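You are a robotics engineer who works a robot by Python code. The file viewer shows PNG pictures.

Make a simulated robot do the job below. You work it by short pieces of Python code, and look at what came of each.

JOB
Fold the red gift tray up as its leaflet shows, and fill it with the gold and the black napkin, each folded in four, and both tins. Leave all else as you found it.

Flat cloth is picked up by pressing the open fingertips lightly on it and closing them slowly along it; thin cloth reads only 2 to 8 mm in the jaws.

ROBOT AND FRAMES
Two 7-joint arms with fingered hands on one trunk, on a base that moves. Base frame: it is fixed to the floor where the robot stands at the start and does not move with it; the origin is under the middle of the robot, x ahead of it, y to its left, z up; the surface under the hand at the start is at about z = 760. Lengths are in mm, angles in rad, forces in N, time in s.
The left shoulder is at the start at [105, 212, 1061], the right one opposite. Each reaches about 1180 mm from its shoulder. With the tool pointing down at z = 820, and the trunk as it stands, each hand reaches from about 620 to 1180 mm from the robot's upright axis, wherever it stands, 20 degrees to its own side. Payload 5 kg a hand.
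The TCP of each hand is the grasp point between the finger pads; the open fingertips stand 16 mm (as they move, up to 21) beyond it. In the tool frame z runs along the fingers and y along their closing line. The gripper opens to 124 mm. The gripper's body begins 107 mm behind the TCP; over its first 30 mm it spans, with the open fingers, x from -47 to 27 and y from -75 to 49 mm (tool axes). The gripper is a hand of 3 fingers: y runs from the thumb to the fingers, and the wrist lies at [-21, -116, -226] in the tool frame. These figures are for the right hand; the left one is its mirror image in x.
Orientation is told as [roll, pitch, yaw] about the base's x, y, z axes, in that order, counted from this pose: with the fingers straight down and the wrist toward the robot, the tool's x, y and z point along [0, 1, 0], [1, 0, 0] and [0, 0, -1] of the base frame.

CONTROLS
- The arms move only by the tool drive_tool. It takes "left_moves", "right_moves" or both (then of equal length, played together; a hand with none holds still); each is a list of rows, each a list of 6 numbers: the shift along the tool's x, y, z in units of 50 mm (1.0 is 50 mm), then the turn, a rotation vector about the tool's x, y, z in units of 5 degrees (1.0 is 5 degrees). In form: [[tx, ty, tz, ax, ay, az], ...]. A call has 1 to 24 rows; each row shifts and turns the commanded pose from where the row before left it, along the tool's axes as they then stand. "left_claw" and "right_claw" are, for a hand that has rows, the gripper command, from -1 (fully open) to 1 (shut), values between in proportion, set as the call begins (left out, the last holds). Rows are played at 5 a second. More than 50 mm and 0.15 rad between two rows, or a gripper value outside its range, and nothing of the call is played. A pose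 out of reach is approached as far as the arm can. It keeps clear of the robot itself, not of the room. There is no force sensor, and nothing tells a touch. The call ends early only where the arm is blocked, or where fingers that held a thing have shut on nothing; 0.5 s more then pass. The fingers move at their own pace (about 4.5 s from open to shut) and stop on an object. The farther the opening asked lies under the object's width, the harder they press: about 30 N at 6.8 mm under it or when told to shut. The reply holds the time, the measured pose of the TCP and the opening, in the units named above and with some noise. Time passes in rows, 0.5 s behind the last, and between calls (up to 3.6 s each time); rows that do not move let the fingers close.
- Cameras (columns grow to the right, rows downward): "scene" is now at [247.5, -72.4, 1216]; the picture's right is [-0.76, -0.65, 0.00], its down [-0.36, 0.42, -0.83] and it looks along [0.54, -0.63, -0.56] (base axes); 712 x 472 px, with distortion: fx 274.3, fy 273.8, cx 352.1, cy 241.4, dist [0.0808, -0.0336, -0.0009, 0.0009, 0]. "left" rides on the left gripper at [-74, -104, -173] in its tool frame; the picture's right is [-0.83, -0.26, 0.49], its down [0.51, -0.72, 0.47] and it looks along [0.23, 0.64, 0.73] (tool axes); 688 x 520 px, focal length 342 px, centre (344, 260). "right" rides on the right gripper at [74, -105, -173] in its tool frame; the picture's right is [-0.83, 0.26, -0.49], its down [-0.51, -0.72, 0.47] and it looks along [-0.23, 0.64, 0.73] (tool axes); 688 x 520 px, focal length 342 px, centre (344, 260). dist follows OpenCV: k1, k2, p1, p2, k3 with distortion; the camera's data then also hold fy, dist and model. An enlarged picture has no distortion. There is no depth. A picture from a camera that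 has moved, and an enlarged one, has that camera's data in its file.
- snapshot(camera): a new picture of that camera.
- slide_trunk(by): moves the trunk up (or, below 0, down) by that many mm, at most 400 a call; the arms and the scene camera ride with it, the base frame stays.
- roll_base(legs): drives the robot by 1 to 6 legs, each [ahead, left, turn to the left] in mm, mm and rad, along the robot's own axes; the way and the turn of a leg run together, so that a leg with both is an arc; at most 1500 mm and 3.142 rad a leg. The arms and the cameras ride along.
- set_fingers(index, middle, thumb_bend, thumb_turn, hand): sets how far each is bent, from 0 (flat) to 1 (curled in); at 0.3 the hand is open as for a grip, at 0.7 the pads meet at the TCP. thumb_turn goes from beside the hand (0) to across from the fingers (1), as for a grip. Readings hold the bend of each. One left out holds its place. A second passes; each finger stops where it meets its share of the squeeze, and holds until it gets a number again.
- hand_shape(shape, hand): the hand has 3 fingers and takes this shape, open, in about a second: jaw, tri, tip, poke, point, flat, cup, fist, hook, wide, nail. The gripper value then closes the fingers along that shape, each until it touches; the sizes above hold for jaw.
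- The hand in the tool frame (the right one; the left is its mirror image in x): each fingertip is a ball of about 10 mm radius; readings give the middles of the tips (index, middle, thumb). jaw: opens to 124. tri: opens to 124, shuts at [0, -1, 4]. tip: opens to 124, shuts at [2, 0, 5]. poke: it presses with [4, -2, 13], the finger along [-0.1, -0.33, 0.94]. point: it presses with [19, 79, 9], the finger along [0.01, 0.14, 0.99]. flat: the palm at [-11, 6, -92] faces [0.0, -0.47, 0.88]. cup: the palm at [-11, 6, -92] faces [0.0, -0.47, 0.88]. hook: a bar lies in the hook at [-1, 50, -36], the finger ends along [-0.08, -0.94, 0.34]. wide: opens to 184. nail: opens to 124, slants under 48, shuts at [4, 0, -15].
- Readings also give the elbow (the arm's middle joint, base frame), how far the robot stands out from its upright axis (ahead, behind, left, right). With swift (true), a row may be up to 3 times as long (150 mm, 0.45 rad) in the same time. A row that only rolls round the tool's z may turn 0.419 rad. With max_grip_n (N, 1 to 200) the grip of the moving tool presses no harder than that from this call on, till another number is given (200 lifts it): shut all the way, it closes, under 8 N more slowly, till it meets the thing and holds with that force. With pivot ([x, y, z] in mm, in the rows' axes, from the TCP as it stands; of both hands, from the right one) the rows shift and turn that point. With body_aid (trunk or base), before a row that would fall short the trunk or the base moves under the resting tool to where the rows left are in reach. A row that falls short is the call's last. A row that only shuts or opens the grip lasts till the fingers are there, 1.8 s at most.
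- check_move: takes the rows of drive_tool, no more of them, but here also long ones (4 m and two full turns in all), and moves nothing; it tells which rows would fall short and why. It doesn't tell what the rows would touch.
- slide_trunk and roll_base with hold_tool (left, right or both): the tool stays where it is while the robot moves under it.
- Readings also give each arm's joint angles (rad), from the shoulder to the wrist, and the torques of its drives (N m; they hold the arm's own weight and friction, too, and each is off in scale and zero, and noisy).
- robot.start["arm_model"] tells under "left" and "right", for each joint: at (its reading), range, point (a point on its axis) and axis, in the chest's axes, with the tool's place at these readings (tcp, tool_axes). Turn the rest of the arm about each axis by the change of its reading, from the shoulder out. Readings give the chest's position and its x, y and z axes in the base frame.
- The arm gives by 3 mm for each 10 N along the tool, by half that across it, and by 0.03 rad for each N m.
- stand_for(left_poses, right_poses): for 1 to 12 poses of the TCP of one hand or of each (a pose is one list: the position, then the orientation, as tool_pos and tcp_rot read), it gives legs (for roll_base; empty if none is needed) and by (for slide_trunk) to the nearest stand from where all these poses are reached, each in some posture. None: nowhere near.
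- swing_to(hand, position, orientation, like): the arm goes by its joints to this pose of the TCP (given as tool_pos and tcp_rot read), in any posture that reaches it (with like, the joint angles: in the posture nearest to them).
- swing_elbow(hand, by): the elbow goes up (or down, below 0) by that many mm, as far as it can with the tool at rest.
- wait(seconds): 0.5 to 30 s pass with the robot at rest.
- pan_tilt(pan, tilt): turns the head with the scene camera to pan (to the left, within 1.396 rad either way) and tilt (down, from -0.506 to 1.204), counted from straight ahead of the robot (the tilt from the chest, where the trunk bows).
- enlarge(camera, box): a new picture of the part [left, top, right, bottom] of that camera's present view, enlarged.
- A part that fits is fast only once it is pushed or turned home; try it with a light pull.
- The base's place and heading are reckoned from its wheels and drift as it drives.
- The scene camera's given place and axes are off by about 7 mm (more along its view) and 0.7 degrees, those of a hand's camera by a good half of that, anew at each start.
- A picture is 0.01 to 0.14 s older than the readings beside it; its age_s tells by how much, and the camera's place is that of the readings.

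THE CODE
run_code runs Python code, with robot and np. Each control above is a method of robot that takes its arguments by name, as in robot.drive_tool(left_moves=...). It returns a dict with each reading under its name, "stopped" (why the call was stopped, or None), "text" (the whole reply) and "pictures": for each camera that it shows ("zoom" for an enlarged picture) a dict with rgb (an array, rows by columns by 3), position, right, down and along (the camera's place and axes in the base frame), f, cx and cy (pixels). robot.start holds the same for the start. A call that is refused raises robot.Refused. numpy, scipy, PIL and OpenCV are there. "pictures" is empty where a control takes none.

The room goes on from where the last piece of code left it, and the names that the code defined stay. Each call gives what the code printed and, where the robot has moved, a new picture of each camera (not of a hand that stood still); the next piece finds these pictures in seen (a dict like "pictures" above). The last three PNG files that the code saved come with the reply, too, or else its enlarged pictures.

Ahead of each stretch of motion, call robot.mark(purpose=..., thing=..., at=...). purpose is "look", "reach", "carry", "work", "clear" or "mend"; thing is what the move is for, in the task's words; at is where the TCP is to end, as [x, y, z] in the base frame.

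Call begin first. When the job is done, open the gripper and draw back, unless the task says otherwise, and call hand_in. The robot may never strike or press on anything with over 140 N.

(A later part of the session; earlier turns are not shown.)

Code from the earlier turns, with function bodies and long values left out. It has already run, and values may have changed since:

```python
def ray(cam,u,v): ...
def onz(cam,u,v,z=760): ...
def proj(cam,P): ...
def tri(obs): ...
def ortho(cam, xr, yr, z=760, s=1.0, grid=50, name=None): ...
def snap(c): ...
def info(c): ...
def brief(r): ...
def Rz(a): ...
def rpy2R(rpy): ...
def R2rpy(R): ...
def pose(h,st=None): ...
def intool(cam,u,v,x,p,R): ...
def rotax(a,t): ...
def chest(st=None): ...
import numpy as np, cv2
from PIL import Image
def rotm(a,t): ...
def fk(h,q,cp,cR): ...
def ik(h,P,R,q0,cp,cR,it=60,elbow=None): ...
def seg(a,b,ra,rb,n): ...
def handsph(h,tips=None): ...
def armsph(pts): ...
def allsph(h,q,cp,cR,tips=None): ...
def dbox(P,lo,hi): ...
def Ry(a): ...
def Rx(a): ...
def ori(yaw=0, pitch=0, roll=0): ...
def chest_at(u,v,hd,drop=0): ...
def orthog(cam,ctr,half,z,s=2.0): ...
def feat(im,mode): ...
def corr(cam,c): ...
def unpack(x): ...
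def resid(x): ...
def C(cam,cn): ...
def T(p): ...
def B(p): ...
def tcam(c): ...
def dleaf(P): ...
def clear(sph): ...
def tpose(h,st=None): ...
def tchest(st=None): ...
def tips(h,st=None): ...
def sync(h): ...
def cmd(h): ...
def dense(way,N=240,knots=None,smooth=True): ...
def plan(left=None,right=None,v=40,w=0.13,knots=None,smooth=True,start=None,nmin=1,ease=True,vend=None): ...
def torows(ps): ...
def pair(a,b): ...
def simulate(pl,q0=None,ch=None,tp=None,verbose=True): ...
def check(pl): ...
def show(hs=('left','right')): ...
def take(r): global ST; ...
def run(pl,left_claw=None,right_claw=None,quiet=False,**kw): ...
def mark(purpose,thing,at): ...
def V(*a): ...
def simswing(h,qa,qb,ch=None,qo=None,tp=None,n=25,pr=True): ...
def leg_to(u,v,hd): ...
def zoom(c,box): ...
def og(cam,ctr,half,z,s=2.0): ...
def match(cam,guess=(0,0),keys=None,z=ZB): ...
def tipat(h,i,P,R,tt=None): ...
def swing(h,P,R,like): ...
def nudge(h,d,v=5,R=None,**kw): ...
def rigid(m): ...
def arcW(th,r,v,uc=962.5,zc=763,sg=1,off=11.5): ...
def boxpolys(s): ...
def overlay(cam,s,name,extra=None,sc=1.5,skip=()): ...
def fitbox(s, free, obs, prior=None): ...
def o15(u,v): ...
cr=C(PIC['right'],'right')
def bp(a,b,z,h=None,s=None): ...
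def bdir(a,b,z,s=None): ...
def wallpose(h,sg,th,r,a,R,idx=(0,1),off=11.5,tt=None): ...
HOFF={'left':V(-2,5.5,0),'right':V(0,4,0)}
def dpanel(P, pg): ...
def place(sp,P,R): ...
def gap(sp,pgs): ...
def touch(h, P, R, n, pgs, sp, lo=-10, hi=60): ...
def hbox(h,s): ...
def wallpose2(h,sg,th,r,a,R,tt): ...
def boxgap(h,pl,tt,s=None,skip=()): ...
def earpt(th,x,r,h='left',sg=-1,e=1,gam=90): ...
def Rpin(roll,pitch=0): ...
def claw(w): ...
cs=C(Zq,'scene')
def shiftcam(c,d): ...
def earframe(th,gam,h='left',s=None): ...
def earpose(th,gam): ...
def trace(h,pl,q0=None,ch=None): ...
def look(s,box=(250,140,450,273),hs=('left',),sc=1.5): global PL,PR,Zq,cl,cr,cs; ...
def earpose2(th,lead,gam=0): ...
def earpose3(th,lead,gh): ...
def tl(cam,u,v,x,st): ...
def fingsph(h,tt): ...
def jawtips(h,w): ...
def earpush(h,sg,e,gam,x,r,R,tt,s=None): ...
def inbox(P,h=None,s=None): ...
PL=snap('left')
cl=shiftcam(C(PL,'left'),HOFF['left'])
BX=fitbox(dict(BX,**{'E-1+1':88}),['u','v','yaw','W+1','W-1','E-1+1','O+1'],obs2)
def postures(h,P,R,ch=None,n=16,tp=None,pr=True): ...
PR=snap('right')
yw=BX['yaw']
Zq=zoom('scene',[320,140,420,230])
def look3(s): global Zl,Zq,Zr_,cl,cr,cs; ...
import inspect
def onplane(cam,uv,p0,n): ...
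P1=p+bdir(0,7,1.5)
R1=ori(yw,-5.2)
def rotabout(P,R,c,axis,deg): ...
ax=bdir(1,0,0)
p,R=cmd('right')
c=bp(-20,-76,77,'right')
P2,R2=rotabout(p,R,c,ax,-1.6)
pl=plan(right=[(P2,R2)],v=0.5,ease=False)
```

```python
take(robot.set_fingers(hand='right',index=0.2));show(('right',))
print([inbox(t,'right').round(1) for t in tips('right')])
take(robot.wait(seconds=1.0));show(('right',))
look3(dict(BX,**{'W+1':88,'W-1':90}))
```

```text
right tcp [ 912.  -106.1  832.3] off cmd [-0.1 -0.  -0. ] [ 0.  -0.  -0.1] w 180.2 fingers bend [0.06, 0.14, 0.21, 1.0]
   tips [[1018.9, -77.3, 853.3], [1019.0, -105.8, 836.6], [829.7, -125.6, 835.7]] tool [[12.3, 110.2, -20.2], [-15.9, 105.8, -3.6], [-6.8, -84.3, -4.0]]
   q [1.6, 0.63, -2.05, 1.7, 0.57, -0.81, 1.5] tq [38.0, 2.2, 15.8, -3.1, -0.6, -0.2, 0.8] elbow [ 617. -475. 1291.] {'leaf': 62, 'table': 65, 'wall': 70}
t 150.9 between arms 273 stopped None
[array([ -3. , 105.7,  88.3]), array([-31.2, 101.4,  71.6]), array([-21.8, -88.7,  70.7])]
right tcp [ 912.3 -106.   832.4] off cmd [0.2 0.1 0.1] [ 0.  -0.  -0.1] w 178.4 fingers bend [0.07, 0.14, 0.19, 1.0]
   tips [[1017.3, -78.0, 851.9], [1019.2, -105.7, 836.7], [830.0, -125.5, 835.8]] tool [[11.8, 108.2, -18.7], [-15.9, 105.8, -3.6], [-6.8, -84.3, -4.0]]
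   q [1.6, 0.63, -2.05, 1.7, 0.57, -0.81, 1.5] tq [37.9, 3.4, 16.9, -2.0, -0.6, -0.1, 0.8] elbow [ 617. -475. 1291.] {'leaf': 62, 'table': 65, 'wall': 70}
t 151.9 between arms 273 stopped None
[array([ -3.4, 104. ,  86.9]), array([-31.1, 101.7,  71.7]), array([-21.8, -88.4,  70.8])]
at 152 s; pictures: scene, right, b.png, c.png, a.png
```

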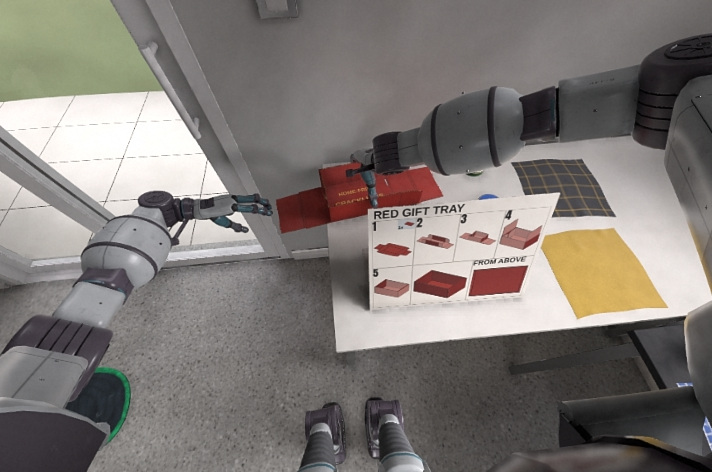

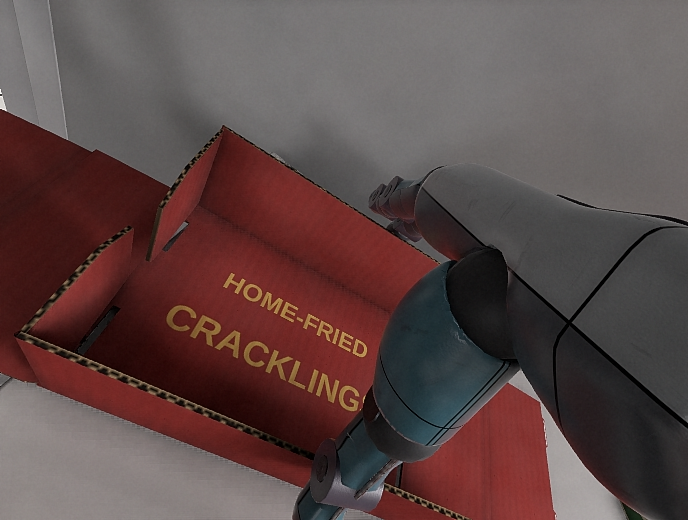

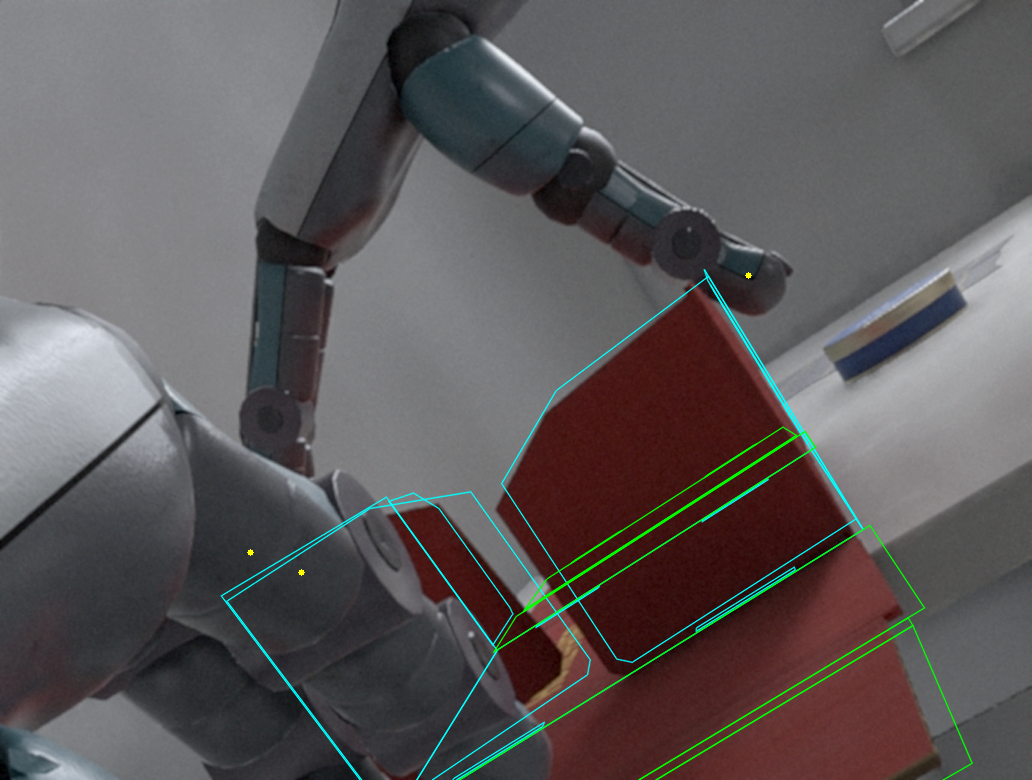

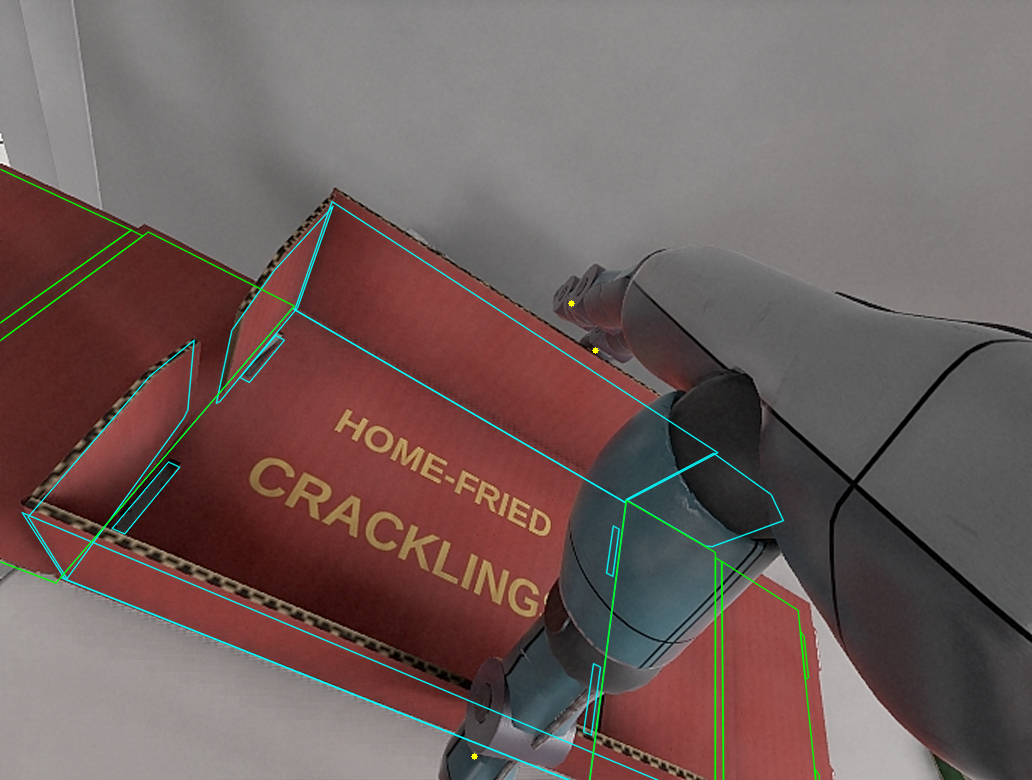

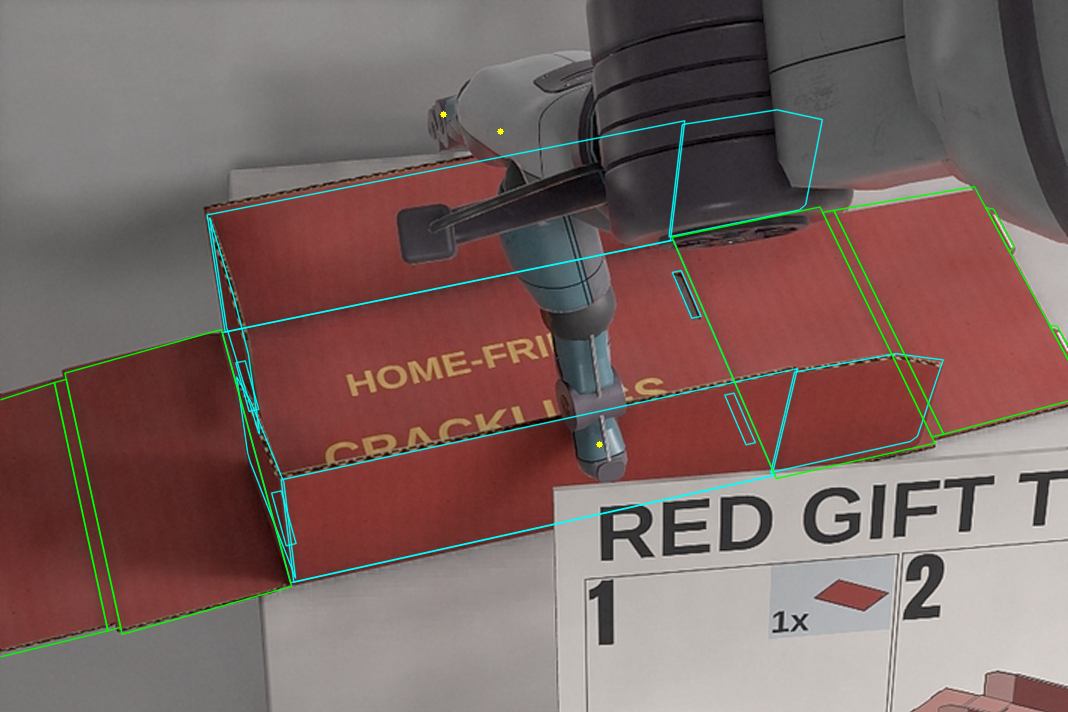

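```python
nudge('right',bdir(0,-2.5,0.5),v=0.5,max_grip_n=18)
look3(dict(BX,**{'W+1':88,'W-1':90}))
```

```text
right tcp [ 911.6 -105.6  836. ] off cmd [2.  0.8 3.2] [ 0.2 -0.8 -0. ] w 159.2 fingers bend [0.2, 0.16, 0.09, 1.0]
   tips [[995.8, -81.8, 840.1], [1014.4, -106.0, 837.5], [827.7, -128.1, 839.7]] tool [[10.7, 86.9, -2.2], [-16.0, 101.5, 0.7], [-9.4, -86.3, -5.6]]
   q [1.6, 0.64, -2.05, 1.71, 0.55, -0.82, 1.51] tq [31.1, 1.6, 12.1, -1.1, 0.4, -0.4, 0.8] elbow [ 615. -478. 1290.] {'leaf': 61, 'table': 66, 'wall': 74}
t 153.5 between arms 273 stopped None
[array([-3.9, 82.2, 75.1]), array([-30.6,  96.8,  72.5]), array([-24. , -91.1,  74.7])]
at 153 s; pictures: scene, right, b.png, c.png, a.png
```

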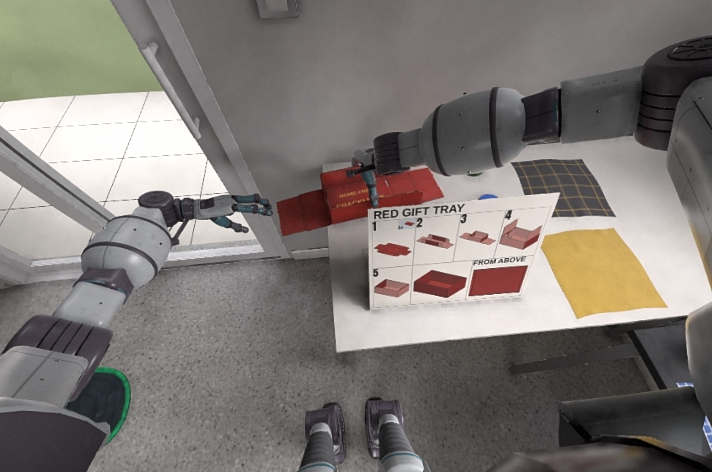

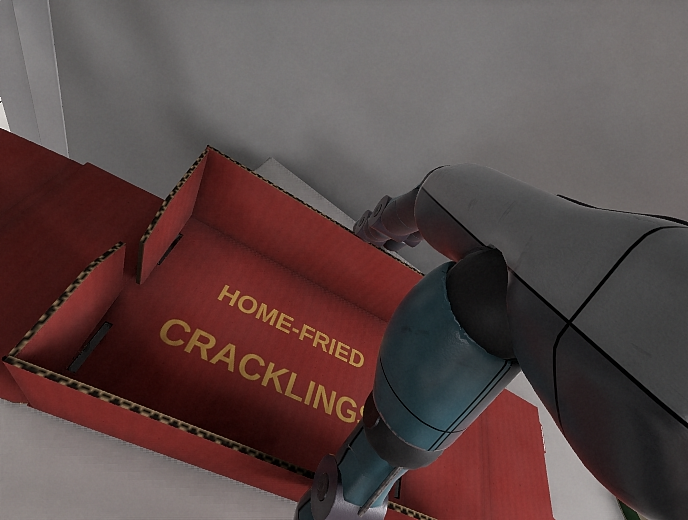

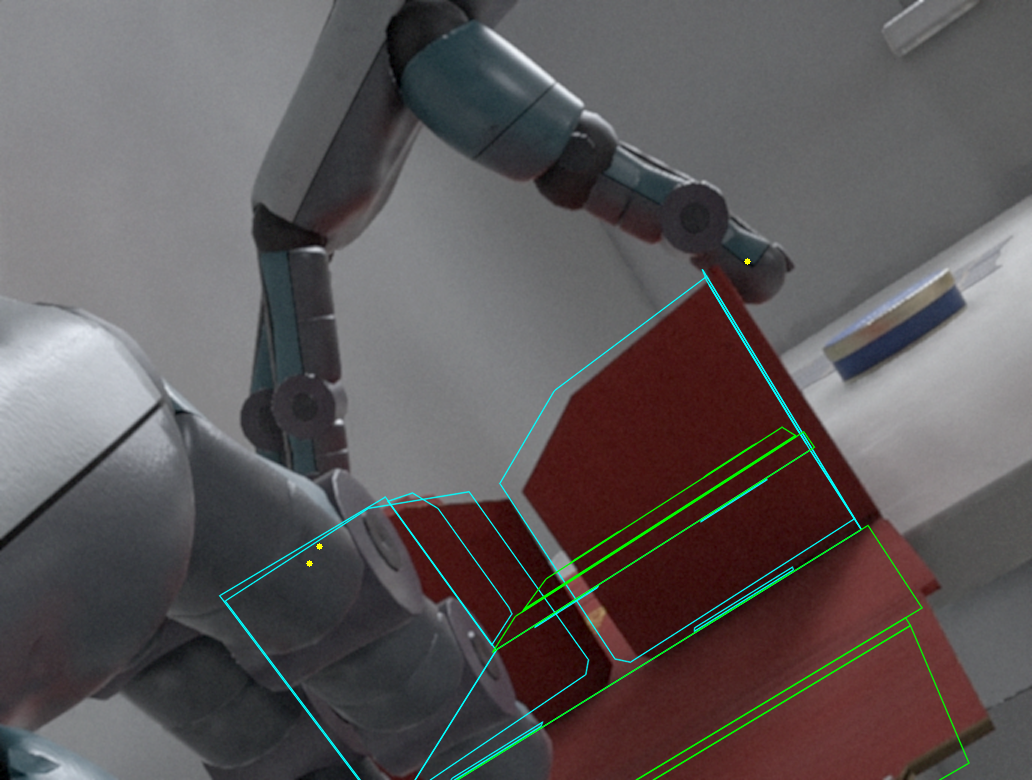

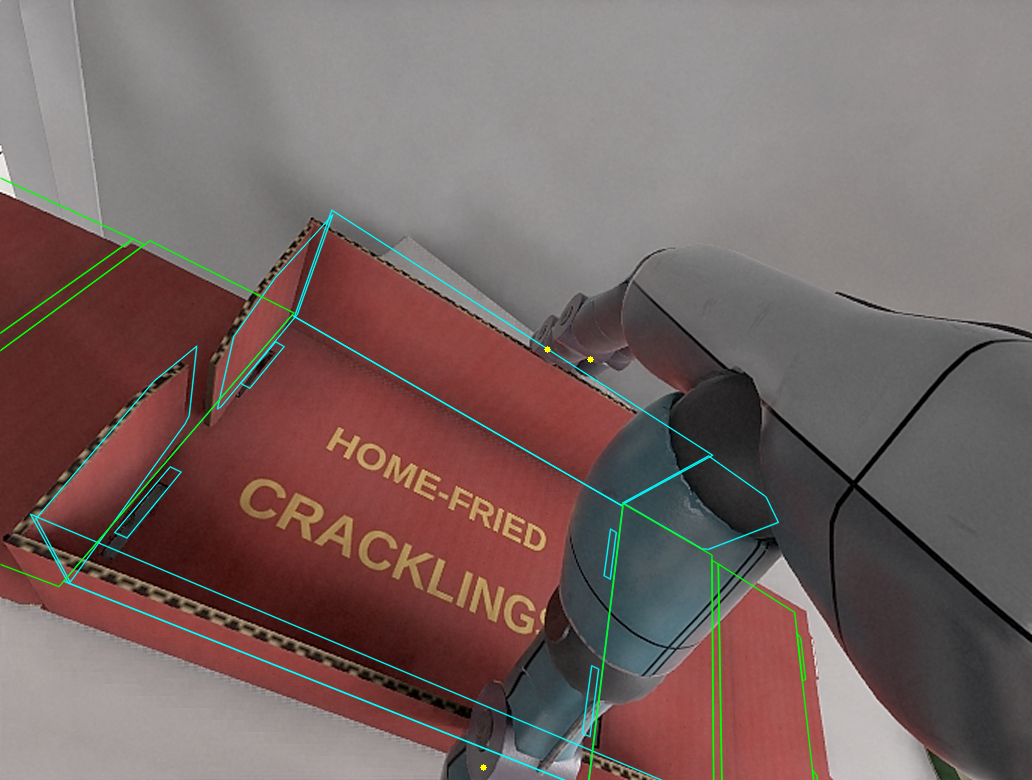

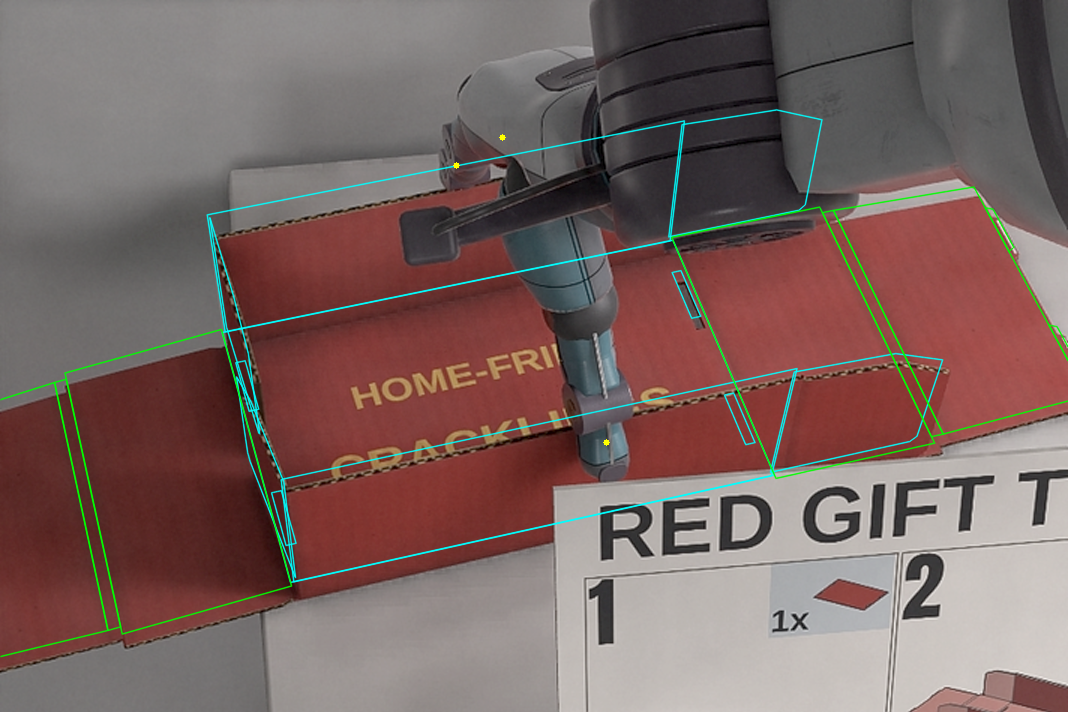

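```python
from scipy.optimize import least_squares
def wallpt(s,sg,a,r=78):
    t=np.radians(s[f'W{sg:+d}']);return bp(a,sg*(76.5+r*np.cos(t)),-0.5+r*np.sin(t),s=s)
def fit2(s,free,obs,verbose=True):
    def res(x):
        q=dict(s,**dict(zip(free,x)));o=[]
        for cam,uv,f in obs:
            P=f(q);pr=np.array(proj(cam,P[None])).ravel();d=np.linalg.norm(P-cam['position'])
            o+=list((pr-np.array(o15(*uv)))*d/cam['f'])
        return np.array(o)
    r=least_squares(res,[s.get(k,0) for k in free]);
    if verbose: print(dict(zip(free,r.x.round(1))),r.fun.reshape(-1,2).round(1).tolist())
    return dict(s,**dict(zip(free,[float(x) for x in r.x])))
s=dict(BX,**{'W+1':91,'W-1':91})
obs=[(cs,(219,238),lambda q:wallpt(q,1,114.5)),(cs,(288,491),lambda q:wallpt(q,-1,114.5)),(cs,(296,598),lambda q:bp(117,-77.5,-1,s=q)),(cs,(692,304),lambda q:bp(-112,40.5,0,s=q)),(cs,(800,383),lambda q:wallpt(q,-1,-114.5)),
 (cr,(314,219),lambda q:wallpt(q,1,114.5)),(cr,(6,538),lambda q:wallpt(q,-1,114.5)),(cl,(875,520),lambda q:bp(114.5,-77.5,0,s=q)),(cl,(716,272),lambda q:wallpt(q,-1,114.5))]
BX=fit2(s,['u','v','yaw','W+1','W-1'],obs)
BX['E-1+1']=88;BX['E+1+1']=89
look3(BX)
```

```text
{'u': np.float64(908.1), 'v': np.float64(-95.1), 'yaw': np.float64(8.5), 'W+1': np.float64(93.9), 'W-1': np.float64(89.6)} [[-1.9, -1.0], [-1.5, -0.2], [-1.9, -1.5], [-1.3, -0.2], [-0.8, -0.5], [2.1, 3.9], [1.6, -0.6], [1.7, -1.4], [1.8, -3.9]]
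[array([-3.8, 88.2, 75.1]), array([-30.4, 102.9,  72.5]), array([-24.7, -85. ,  74.7])]
at 153 s; pictures: b.png, c.png, a.png
```

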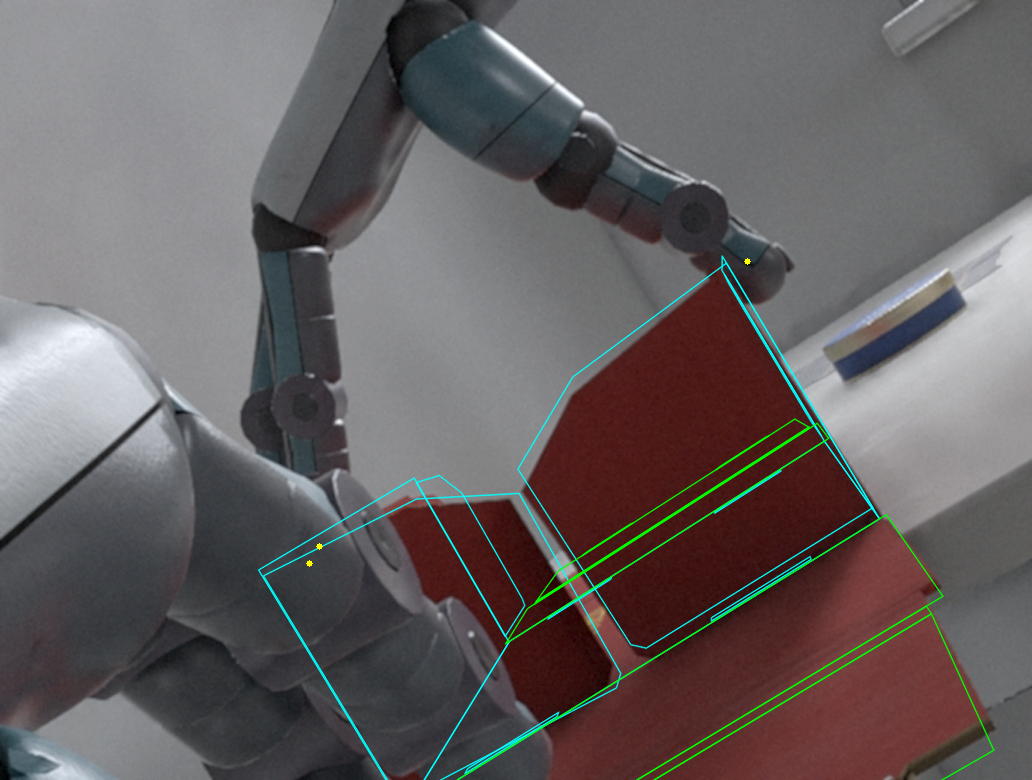

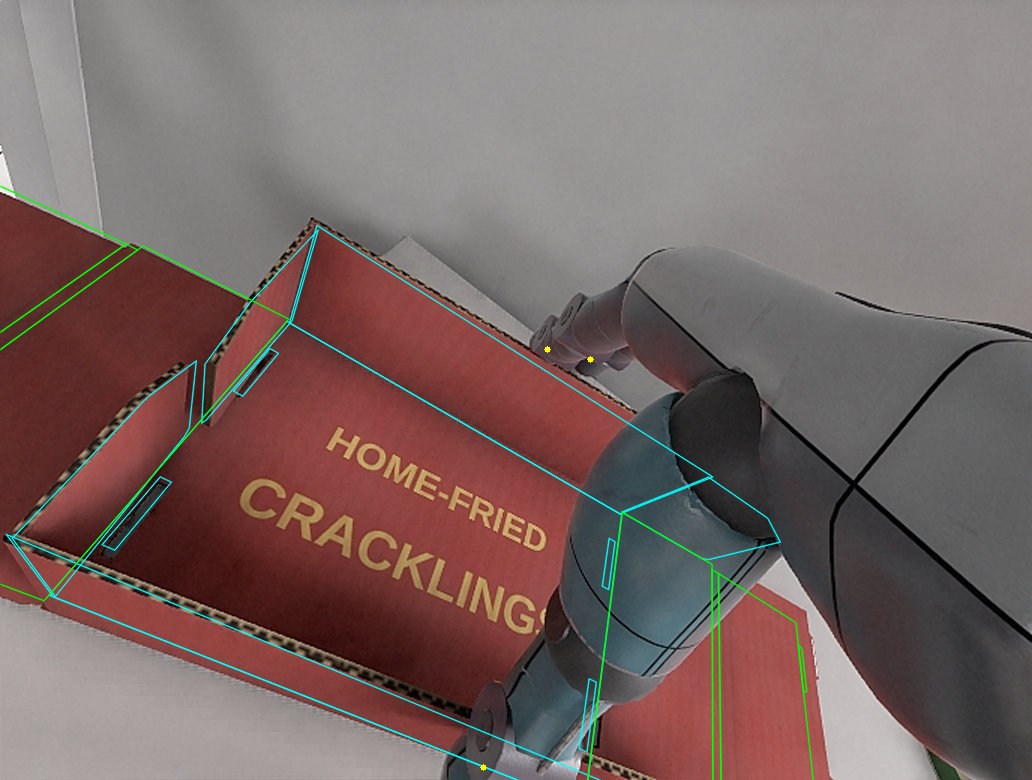

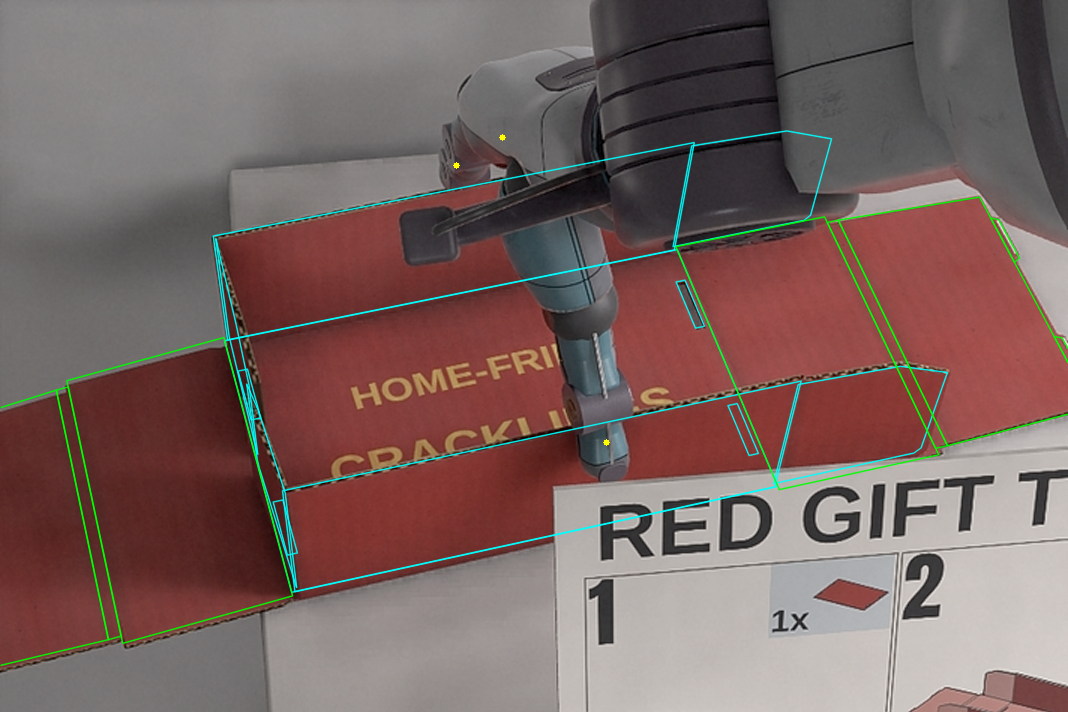

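```python
Z1=zoom('scene',[305,160,365,235]);c1=C(Z1,'scene')
def orthobox(cam,ar,br,z,s=4,name=None,st=None,grid=10):
    st=st or BX
    A,Bq=np.meshgrid(np.arange(ar[1],ar[0],-1/s),np.arange(br[1],br[0],-1/s))
    Rb=Rz(np.radians(st['yaw']));P=V(st['u'],st['v'],762)+np.stack([Bq.ravel(),A.ravel(),np.full(A.size,z)],1)@Rb.T
    uv=np.nan_to_num(proj(cam,P),nan=-10).astype(np.float32)
    im=cv2.remap(np.ascontiguousarray(cam['rgb']),uv[:,0].reshape(A.shape),uv[:,1].reshape(A.shape),cv2.INTER_CUBIC)
    im=np.clip((im/255.)**0.7*255,0,255).astype(np.uint8);ov=im.copy()
    for b in range(int(np.ceil(br[0]/grid))*grid,int(br[1])+1,grid):
        r=int(round((br[1]-b)*s));cv2.line(ov,(0,r),(im.shape[1],r),(0,255,255),1)
    for a in range(int(np.ceil(ar[0]/grid))*grid,int(ar[1])+1,grid):
        c=int(round((ar[1]-a)*s));cv2.line(ov,(c,0),(c,im.shape[0]),(0,255,255),1)
    im=cv2.addWeighted(ov,0.2,im,0.8,0)
    for b in range(int(np.ceil(br[0]/grid))*grid,int(br[1])+1,grid): cv2.putText(im,str(b),(2,int(round((br[1]-b)*s))-2),0,0.35,(255,255,0),1)
    for a in range(int(np.ceil(ar[0]/grid))*grid,int(ar[1])+1,grid*2): cv2.putText(im,str(a),(int(round((ar[1]-a)*s))+2,10),0,0.35,(255,255,0),1)
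    if name: Image.fromarray(im).save(name)
    return im
i1=orthobox(c1,(40,140),(-95,95),77.5,5);i2=orthobox(cr,(40,140),(-95,95),77.5,5)
Image.fromarray(np.hstack([i1,i2])).save('a.png')
```

```text
at 153 s; pictures: a.png
```

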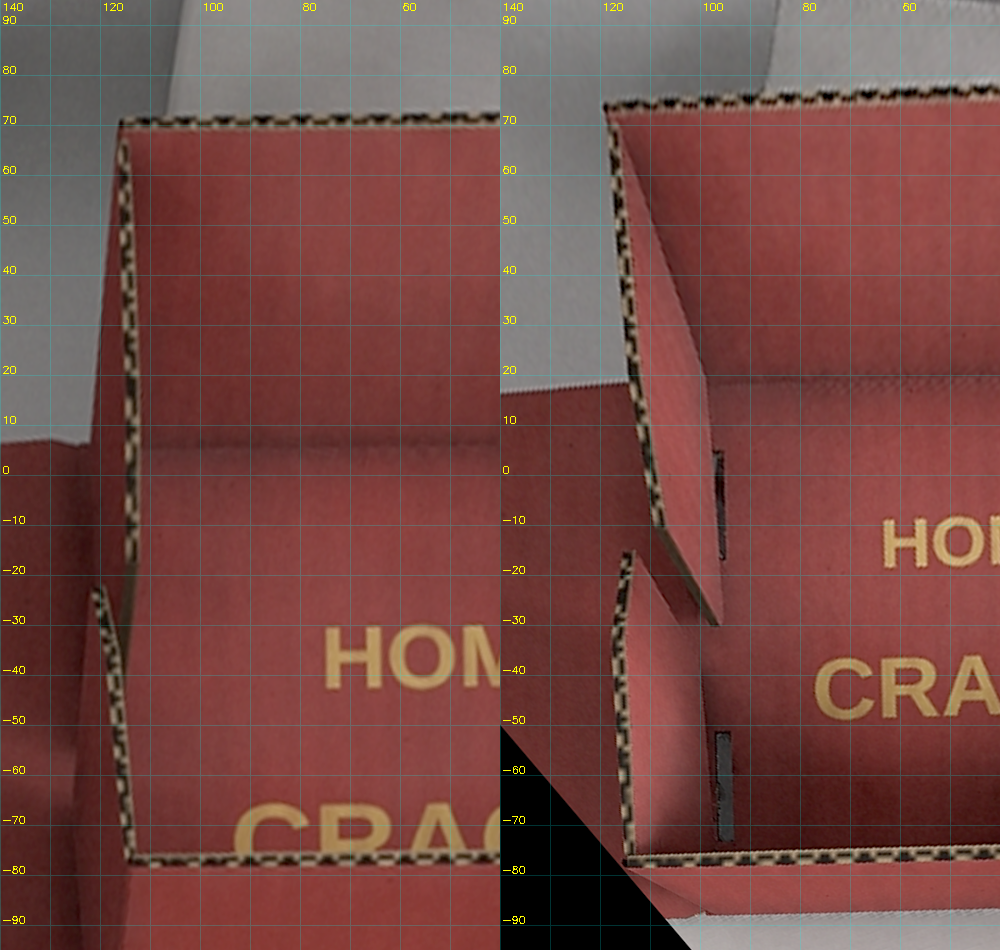

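```python
BX.update({'u':906.5,'v':-95.3,'yaw':8.9,'W+1':92,'W-1':91,'O+1':-3});yw=BX['yaw']
def endgeo(phi,psi,e=1):
    d=lambda t:np.array([np.cos(np.radians(t)),np.sin(np.radians(t))])
    h=np.array([117,-1.2]);t=h+80*d(phi);s=t+6*d(phi+psi/2);return h,t,s,d(phi+psi)
def estate(phi,psi,e=1,s=None): return dict(s or BX,**{f'O{e:+d}':phi,f'S{e:+d}':psi/2,f'I{e:+d}':psi/2})
def rollpose(phi,psi,r,pitch,w,h='left',e=1,b=-1.5,extra=0):
    hh,t,s,d=endgeo(phi,psi);n=np.array([d[1],-d[0]]);c=s+r*d
    R=ori(yw-90*e,pitch);tt=jawtips(h,w);m=(tt[0]+tt[1])/2;m[0]=0
    P=bp(e*c[0],b,c[1],h)-R@m
    pg=hbox(h,estate(phi,psi,e));nn=bdir(e*n[0],0,n[1])
    P=touch(h,P,R,nn,[pg[f'I{e:+d}']],np.vstack(fingsph(h,tt)[:2]))+nn*extra
    return P,R
def rep(P,R,w,h='left'):
    tt=jawtips(h,w);return [inbox(P+R@t,h).round(1).tolist() for t in (tt[0],tt[2])]
for a in [(-3,0,62,38,66),(10,7,61,40,66),(25,18,60,43,66),(38,28,59,45,66),(50,42,58,46,66),(57,56,58,47,66),(63,70,58,47,66),(75,85,58,46,66),(88,95,58,32,66),(90,120,56,15,54),(90,150,54,5,34),(90,180,52,0,8)]:
    P,R=rollpose(*a);hh,t,s,d=endgeo(*a[:2]);th=inbox(P+R@jawtips('left',a[4])[2],'left');q=np.array([th[0],th[2]])-hh;dd=(t-hh)/80
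    print(a,P.round(0),rep(P,R,a[4]),'thumb r %.0f gap %.1f'%(q@dd,q@np.array([dd[1],-dd[0]])-11.25))
print(rep(*tpose('left'),102))
print([k for k in boxpolys(BX)])
```

```text
(-3, 0, 62, 38, 66) [856. 205. 694.] [[263.2, -10.0, -42.6], [331.5, -1.5, -94.0]] thumb r 219 gap 70.2
(10, 7, 61, 40, 66) [856. 207. 748.] [[265.8, -10.0, 13.4], [332.2, -1.5, -40.5]] thumb r 205 gap 64.8
(25, 18, 60, 43, 66) [859. 184. 803.] [[244.7, -10.0, 70.1], [308.2, -1.5, 12.9]] thumb r 179 gap 56.8
(38, 28, 59, 45, 66) [864. 156. 835.] [[216.4, -10.0, 102.7], [277.9, -1.5, 43.3]] thumb r 154 gap 52.7
(50, 42, 58, 46, 66) [870. 119. 855.] [[179.8, -10.0, 123.9], [240.2, -1.5, 63.5]] thumb r 129 gap 41.6
(57, 56, 58, 47, 66) [874.  89. 861.] [[150.3, -10.0, 130.1], [209.7, -1.5, 68.6]] thumb r 109 gap 28.5
(63, 70, 58, 47, 66) [878.  63. 858.] [[123.3, -10.0, 127.8], [182.7, -1.5, 66.3]] thumb r 90 gap 16.7
(75, 85, 58, 46, 66) [884.  26. 847.] [[85.9, -10.0, 115.6], [146.4, -1.5, 55.2]] thumb r 62 gap 2.5
(88, 95, 58, 32, 66) [888.   3. 836.] [[57.0, -10.0, 95.5], [130.3, -1.5, 51.5]] thumb r 53 gap 0.2
(90, 120, 56, 15, 54) [888.  -0. 820.] [[56.0, -10.0, 66.7], [127.4, -1.5, 49.2]] thumb r 50 gap -0.8
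(90, 150, 54, 5, 34) [887.   7. 801.] [[72.8, -10.0, 40.3], [126.2, -1.5, 37.1]] thumb r 38 gap -2.1
(90, 180, 52, 0, 8) [885.  21. 790.] [[100.2, -10.0, 26.8], [127.7, -1.5, 28.3]] thumb r 29 gap -0.5
[[300.1, -1.0, 30.2], [396.7, 8.5, -43.4]]
['floor', 'slot+1+1', 'slot-1+1', 'slot+1-1', 'slot-1-1', 'W+1', 'E+1+1', 'E+1-1', 'W-1', 'E-1+1', 'E-1-1', 'O+1', 'S+1', 'I+1', 'T+1+1', 'T-1+1', 'O-1', 'S-1', 'I-1', 'T+1-1', 'T-1-1']
at 153 s; pictures: none, as the robot has not moved
```

```python
wA=[(-3,0,62,38,66),(10,7,61,40,66),(25,18,60,43,66),(38,28,59,45,66),(50,42,58,46,66),(57,56,58,47,66),(63,70,58,47,66),(75,85,58,46,66),(88,95,58,32,66),(90,120,56,15,54),(90,150,54,5,34),(90,180,52,0,8)]
PS=[rollpose(*a) for a in wA]
p0,R0=PS[0]
app=[(p0+bdir(38,3,22),R0),(p0+bdir(16,0,0),R0),(p0+bdir(2,0,-4),R0)]
plA=plan(left=app,v=18)
print(len(plA['left']));simulate(plA)
print(boxgap('left',plA,jawtips('left',102)),boxgap('left',plA,jawtips('left',66)))
plall=plan(left=app+PS,v=18);simulate(plall)
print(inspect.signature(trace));trace(plall,'left') if len(inspect.signature(trace).parameters)>1 else trace(plall)
```

```text
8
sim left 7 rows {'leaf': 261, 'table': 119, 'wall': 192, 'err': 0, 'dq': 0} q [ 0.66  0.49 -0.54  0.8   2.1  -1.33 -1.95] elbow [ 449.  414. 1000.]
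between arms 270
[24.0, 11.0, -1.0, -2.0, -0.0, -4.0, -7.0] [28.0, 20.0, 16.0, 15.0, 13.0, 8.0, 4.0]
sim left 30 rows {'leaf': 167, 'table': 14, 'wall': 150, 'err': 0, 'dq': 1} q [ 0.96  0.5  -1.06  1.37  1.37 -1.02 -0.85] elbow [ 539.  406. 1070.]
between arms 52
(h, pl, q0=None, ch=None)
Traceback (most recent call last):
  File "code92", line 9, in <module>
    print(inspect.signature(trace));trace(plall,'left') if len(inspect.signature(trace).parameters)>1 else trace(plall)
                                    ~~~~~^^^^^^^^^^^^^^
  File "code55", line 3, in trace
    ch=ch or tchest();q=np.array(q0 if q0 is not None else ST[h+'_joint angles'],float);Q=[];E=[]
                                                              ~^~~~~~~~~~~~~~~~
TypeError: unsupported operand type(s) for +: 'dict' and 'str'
at 153 s; pictures: none, as the robot has not moved
```

```python
pl=plan(left=app+PS[1:4],v=15);print(len(pl['left']));simulate(pl)
mark('work','end wall of the red gift tray',PS[3][0])
run(pl,left_claw=claw(66),max_grip_n=15)
def look4(s,box=(270,120,440,233)):
    global Zq,PL,PR,cs,cl,cr
    pts=np.vstack([tips('left')-HOFF['left'],tips('right')-HOFF['right']])
    Zq=zoom('scene',box);cs=C(Zq,'scene');overlay(cs,s,'a.png',pts)
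    PL=snap('left');cl=shiftcam(C(PL,'left'),HOFF['left']);overlay(cl,s,'b.png',pts)
    PR=snap('right');cr=shiftcam(C(PR,'right'),HOFF['right']);overlay(cr,s,'c.png',pts)
    for h in ('left','right'): print(h,[inbox(t,h,s).round(1).tolist() for t in tips(h)])
look4(estate(38,28))
```

```text
20
sim left 19 rows {'leaf': 234, 'table': 119, 'wall': 191, 'err': 0, 'dq': 1} q [ 0.6   0.58 -0.49  1.21  2.17 -1.22 -1.68] elbow [ 418.  452. 1005.]
between arms 185
left tcp [863.7 154.5 833.1] off cmd [-0.2 -1.1 -1.5] [-25.3 -40.3 -74.1] w 65.6 jaw bend [0.49, 0.49, 0.49, 1.0]
   tips [[824.0, 165.8, 847.1], [830.9, 150.4, 863.4], [897.9, 142.6, 808.4]] tool [[-8.2, 42.5, 5.2], [15.2, 41.9, 4.6], [-0.3, -43.7, 3.2]]
   q [0.6, 0.58, -0.5, 1.21, 2.17, -1.22, -1.68] tq [33.9, 11.8, 15.7, 15.9, 1.6, -0.1, 0.2] elbow [ 419.  452. 1007.] {'leaf': 242, 'table': 127, 'wall': 190}
t 157.7 between arms 202 stopped None
left [[265.8, -39.4, 89.1], [249.6, -34.9, 105.4], [231.6, 30.1, 50.4]]
right [[-80.9, 22.8, 128.6], [-97.0, -2.8, 130.6], [52.1, -16.8, 19.4]]
at 158 s; pictures: scene, left, a.png, b.png, c.png
```

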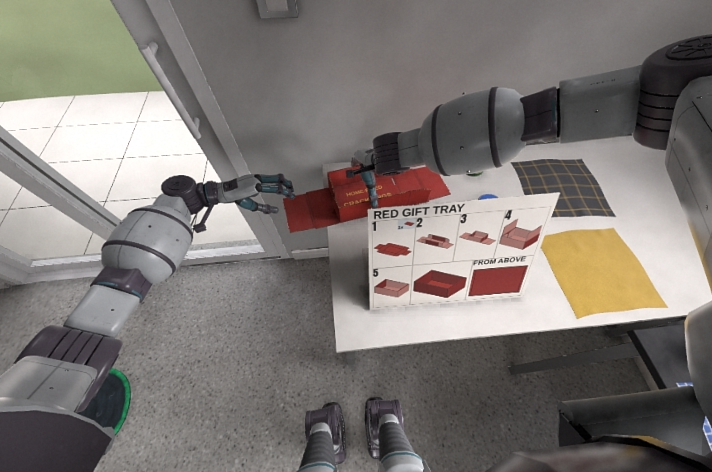

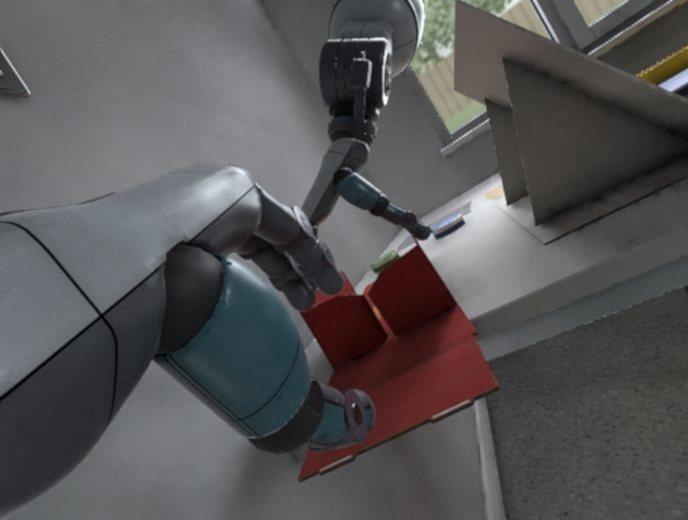

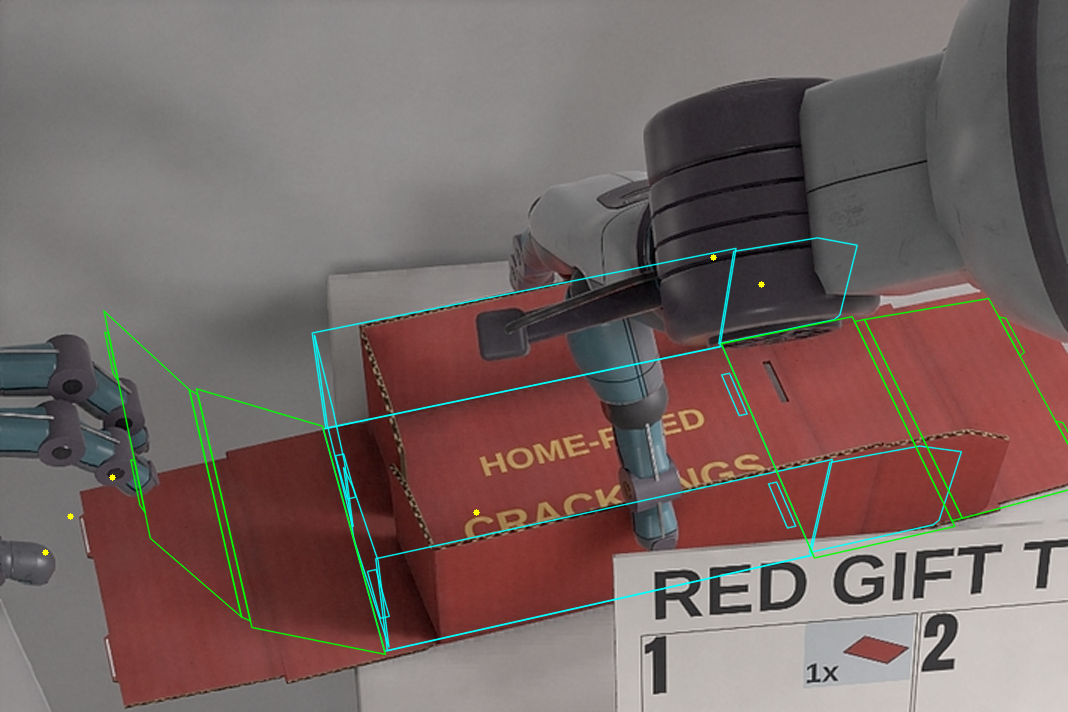

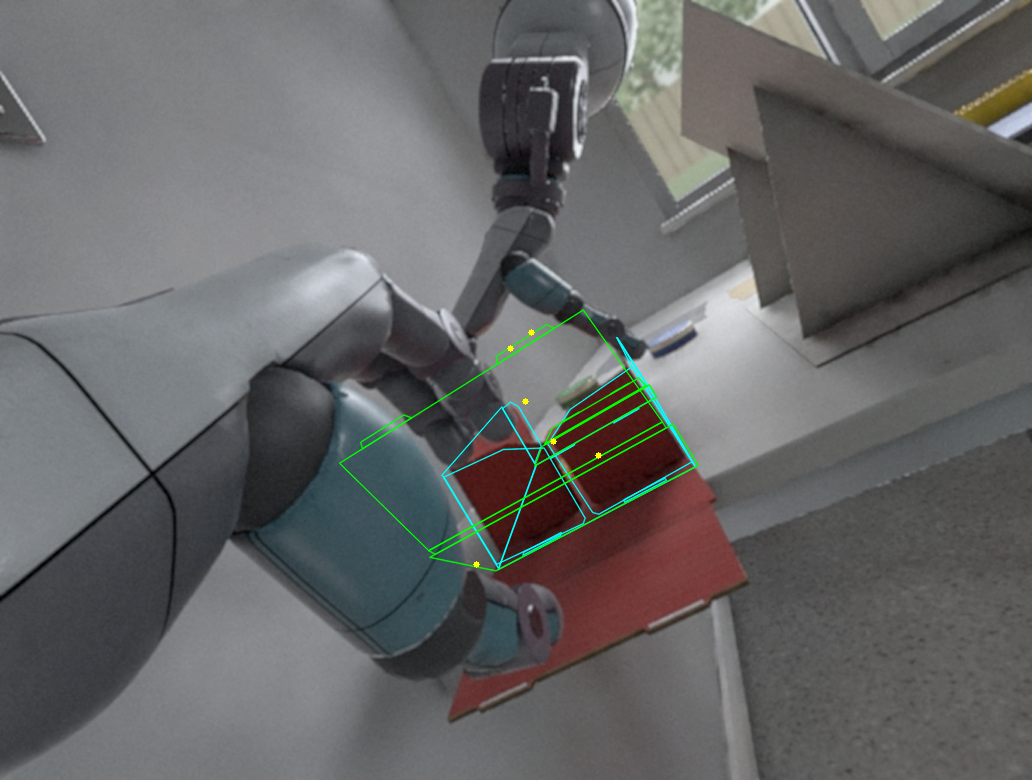

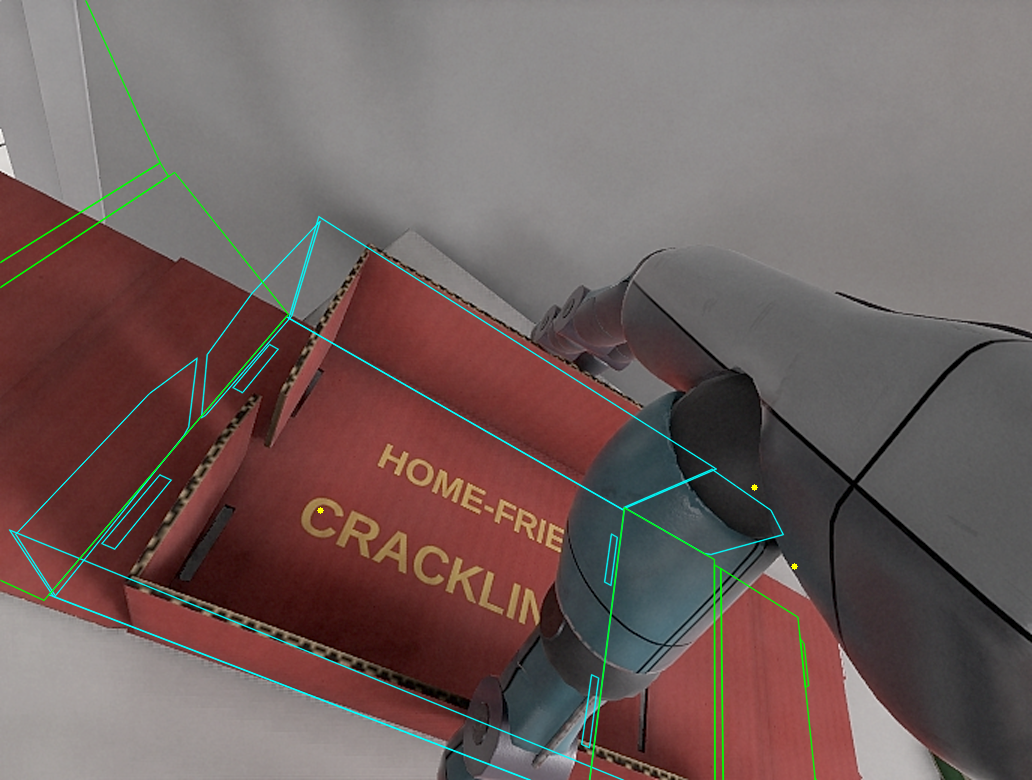

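```python
R0=np.array([[0,1,0],[1,0,0],[0,0,-1.]])
import types
used=set()
def names(co):
    o=set(co.co_names)
    for k in co.co_consts:
        if isinstance(k,types.CodeType): o|=names(k)
    return o
for k,f_ in list(globals().items()):
    if isinstance(f_,types.FunctionType) and f_.__module__==names.__module__: used|=names(f_.__code__)
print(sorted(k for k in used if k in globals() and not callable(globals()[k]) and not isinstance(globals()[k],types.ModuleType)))
show()
BX['v']-=24;BX['u']+=4
look4(estate(-3,0))
```

```text
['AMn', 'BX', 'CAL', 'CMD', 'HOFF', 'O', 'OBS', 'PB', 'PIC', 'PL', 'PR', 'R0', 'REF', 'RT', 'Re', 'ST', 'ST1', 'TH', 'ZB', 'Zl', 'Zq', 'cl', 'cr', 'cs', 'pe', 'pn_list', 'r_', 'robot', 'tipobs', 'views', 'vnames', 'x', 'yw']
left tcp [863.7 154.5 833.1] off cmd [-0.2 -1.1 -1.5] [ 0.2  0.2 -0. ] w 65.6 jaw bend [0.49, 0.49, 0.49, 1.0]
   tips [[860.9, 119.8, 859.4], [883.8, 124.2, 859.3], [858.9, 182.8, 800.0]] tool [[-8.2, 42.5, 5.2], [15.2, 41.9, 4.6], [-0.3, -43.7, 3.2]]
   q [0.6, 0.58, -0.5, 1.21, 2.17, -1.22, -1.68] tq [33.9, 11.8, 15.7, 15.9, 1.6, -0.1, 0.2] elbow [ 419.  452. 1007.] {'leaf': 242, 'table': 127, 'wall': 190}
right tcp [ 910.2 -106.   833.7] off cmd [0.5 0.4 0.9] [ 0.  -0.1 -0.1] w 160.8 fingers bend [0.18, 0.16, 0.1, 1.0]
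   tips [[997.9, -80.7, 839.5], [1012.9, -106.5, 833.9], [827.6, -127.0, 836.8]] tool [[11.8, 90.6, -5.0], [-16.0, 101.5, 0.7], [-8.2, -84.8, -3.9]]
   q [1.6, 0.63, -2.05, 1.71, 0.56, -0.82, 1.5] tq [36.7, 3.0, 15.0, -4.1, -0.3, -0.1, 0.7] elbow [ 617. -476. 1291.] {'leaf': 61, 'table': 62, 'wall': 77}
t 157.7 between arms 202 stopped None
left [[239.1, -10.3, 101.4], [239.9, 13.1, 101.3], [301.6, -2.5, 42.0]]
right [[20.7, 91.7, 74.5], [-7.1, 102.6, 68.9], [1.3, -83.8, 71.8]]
at 158 s; pictures: a.png, b.png, c.png
```

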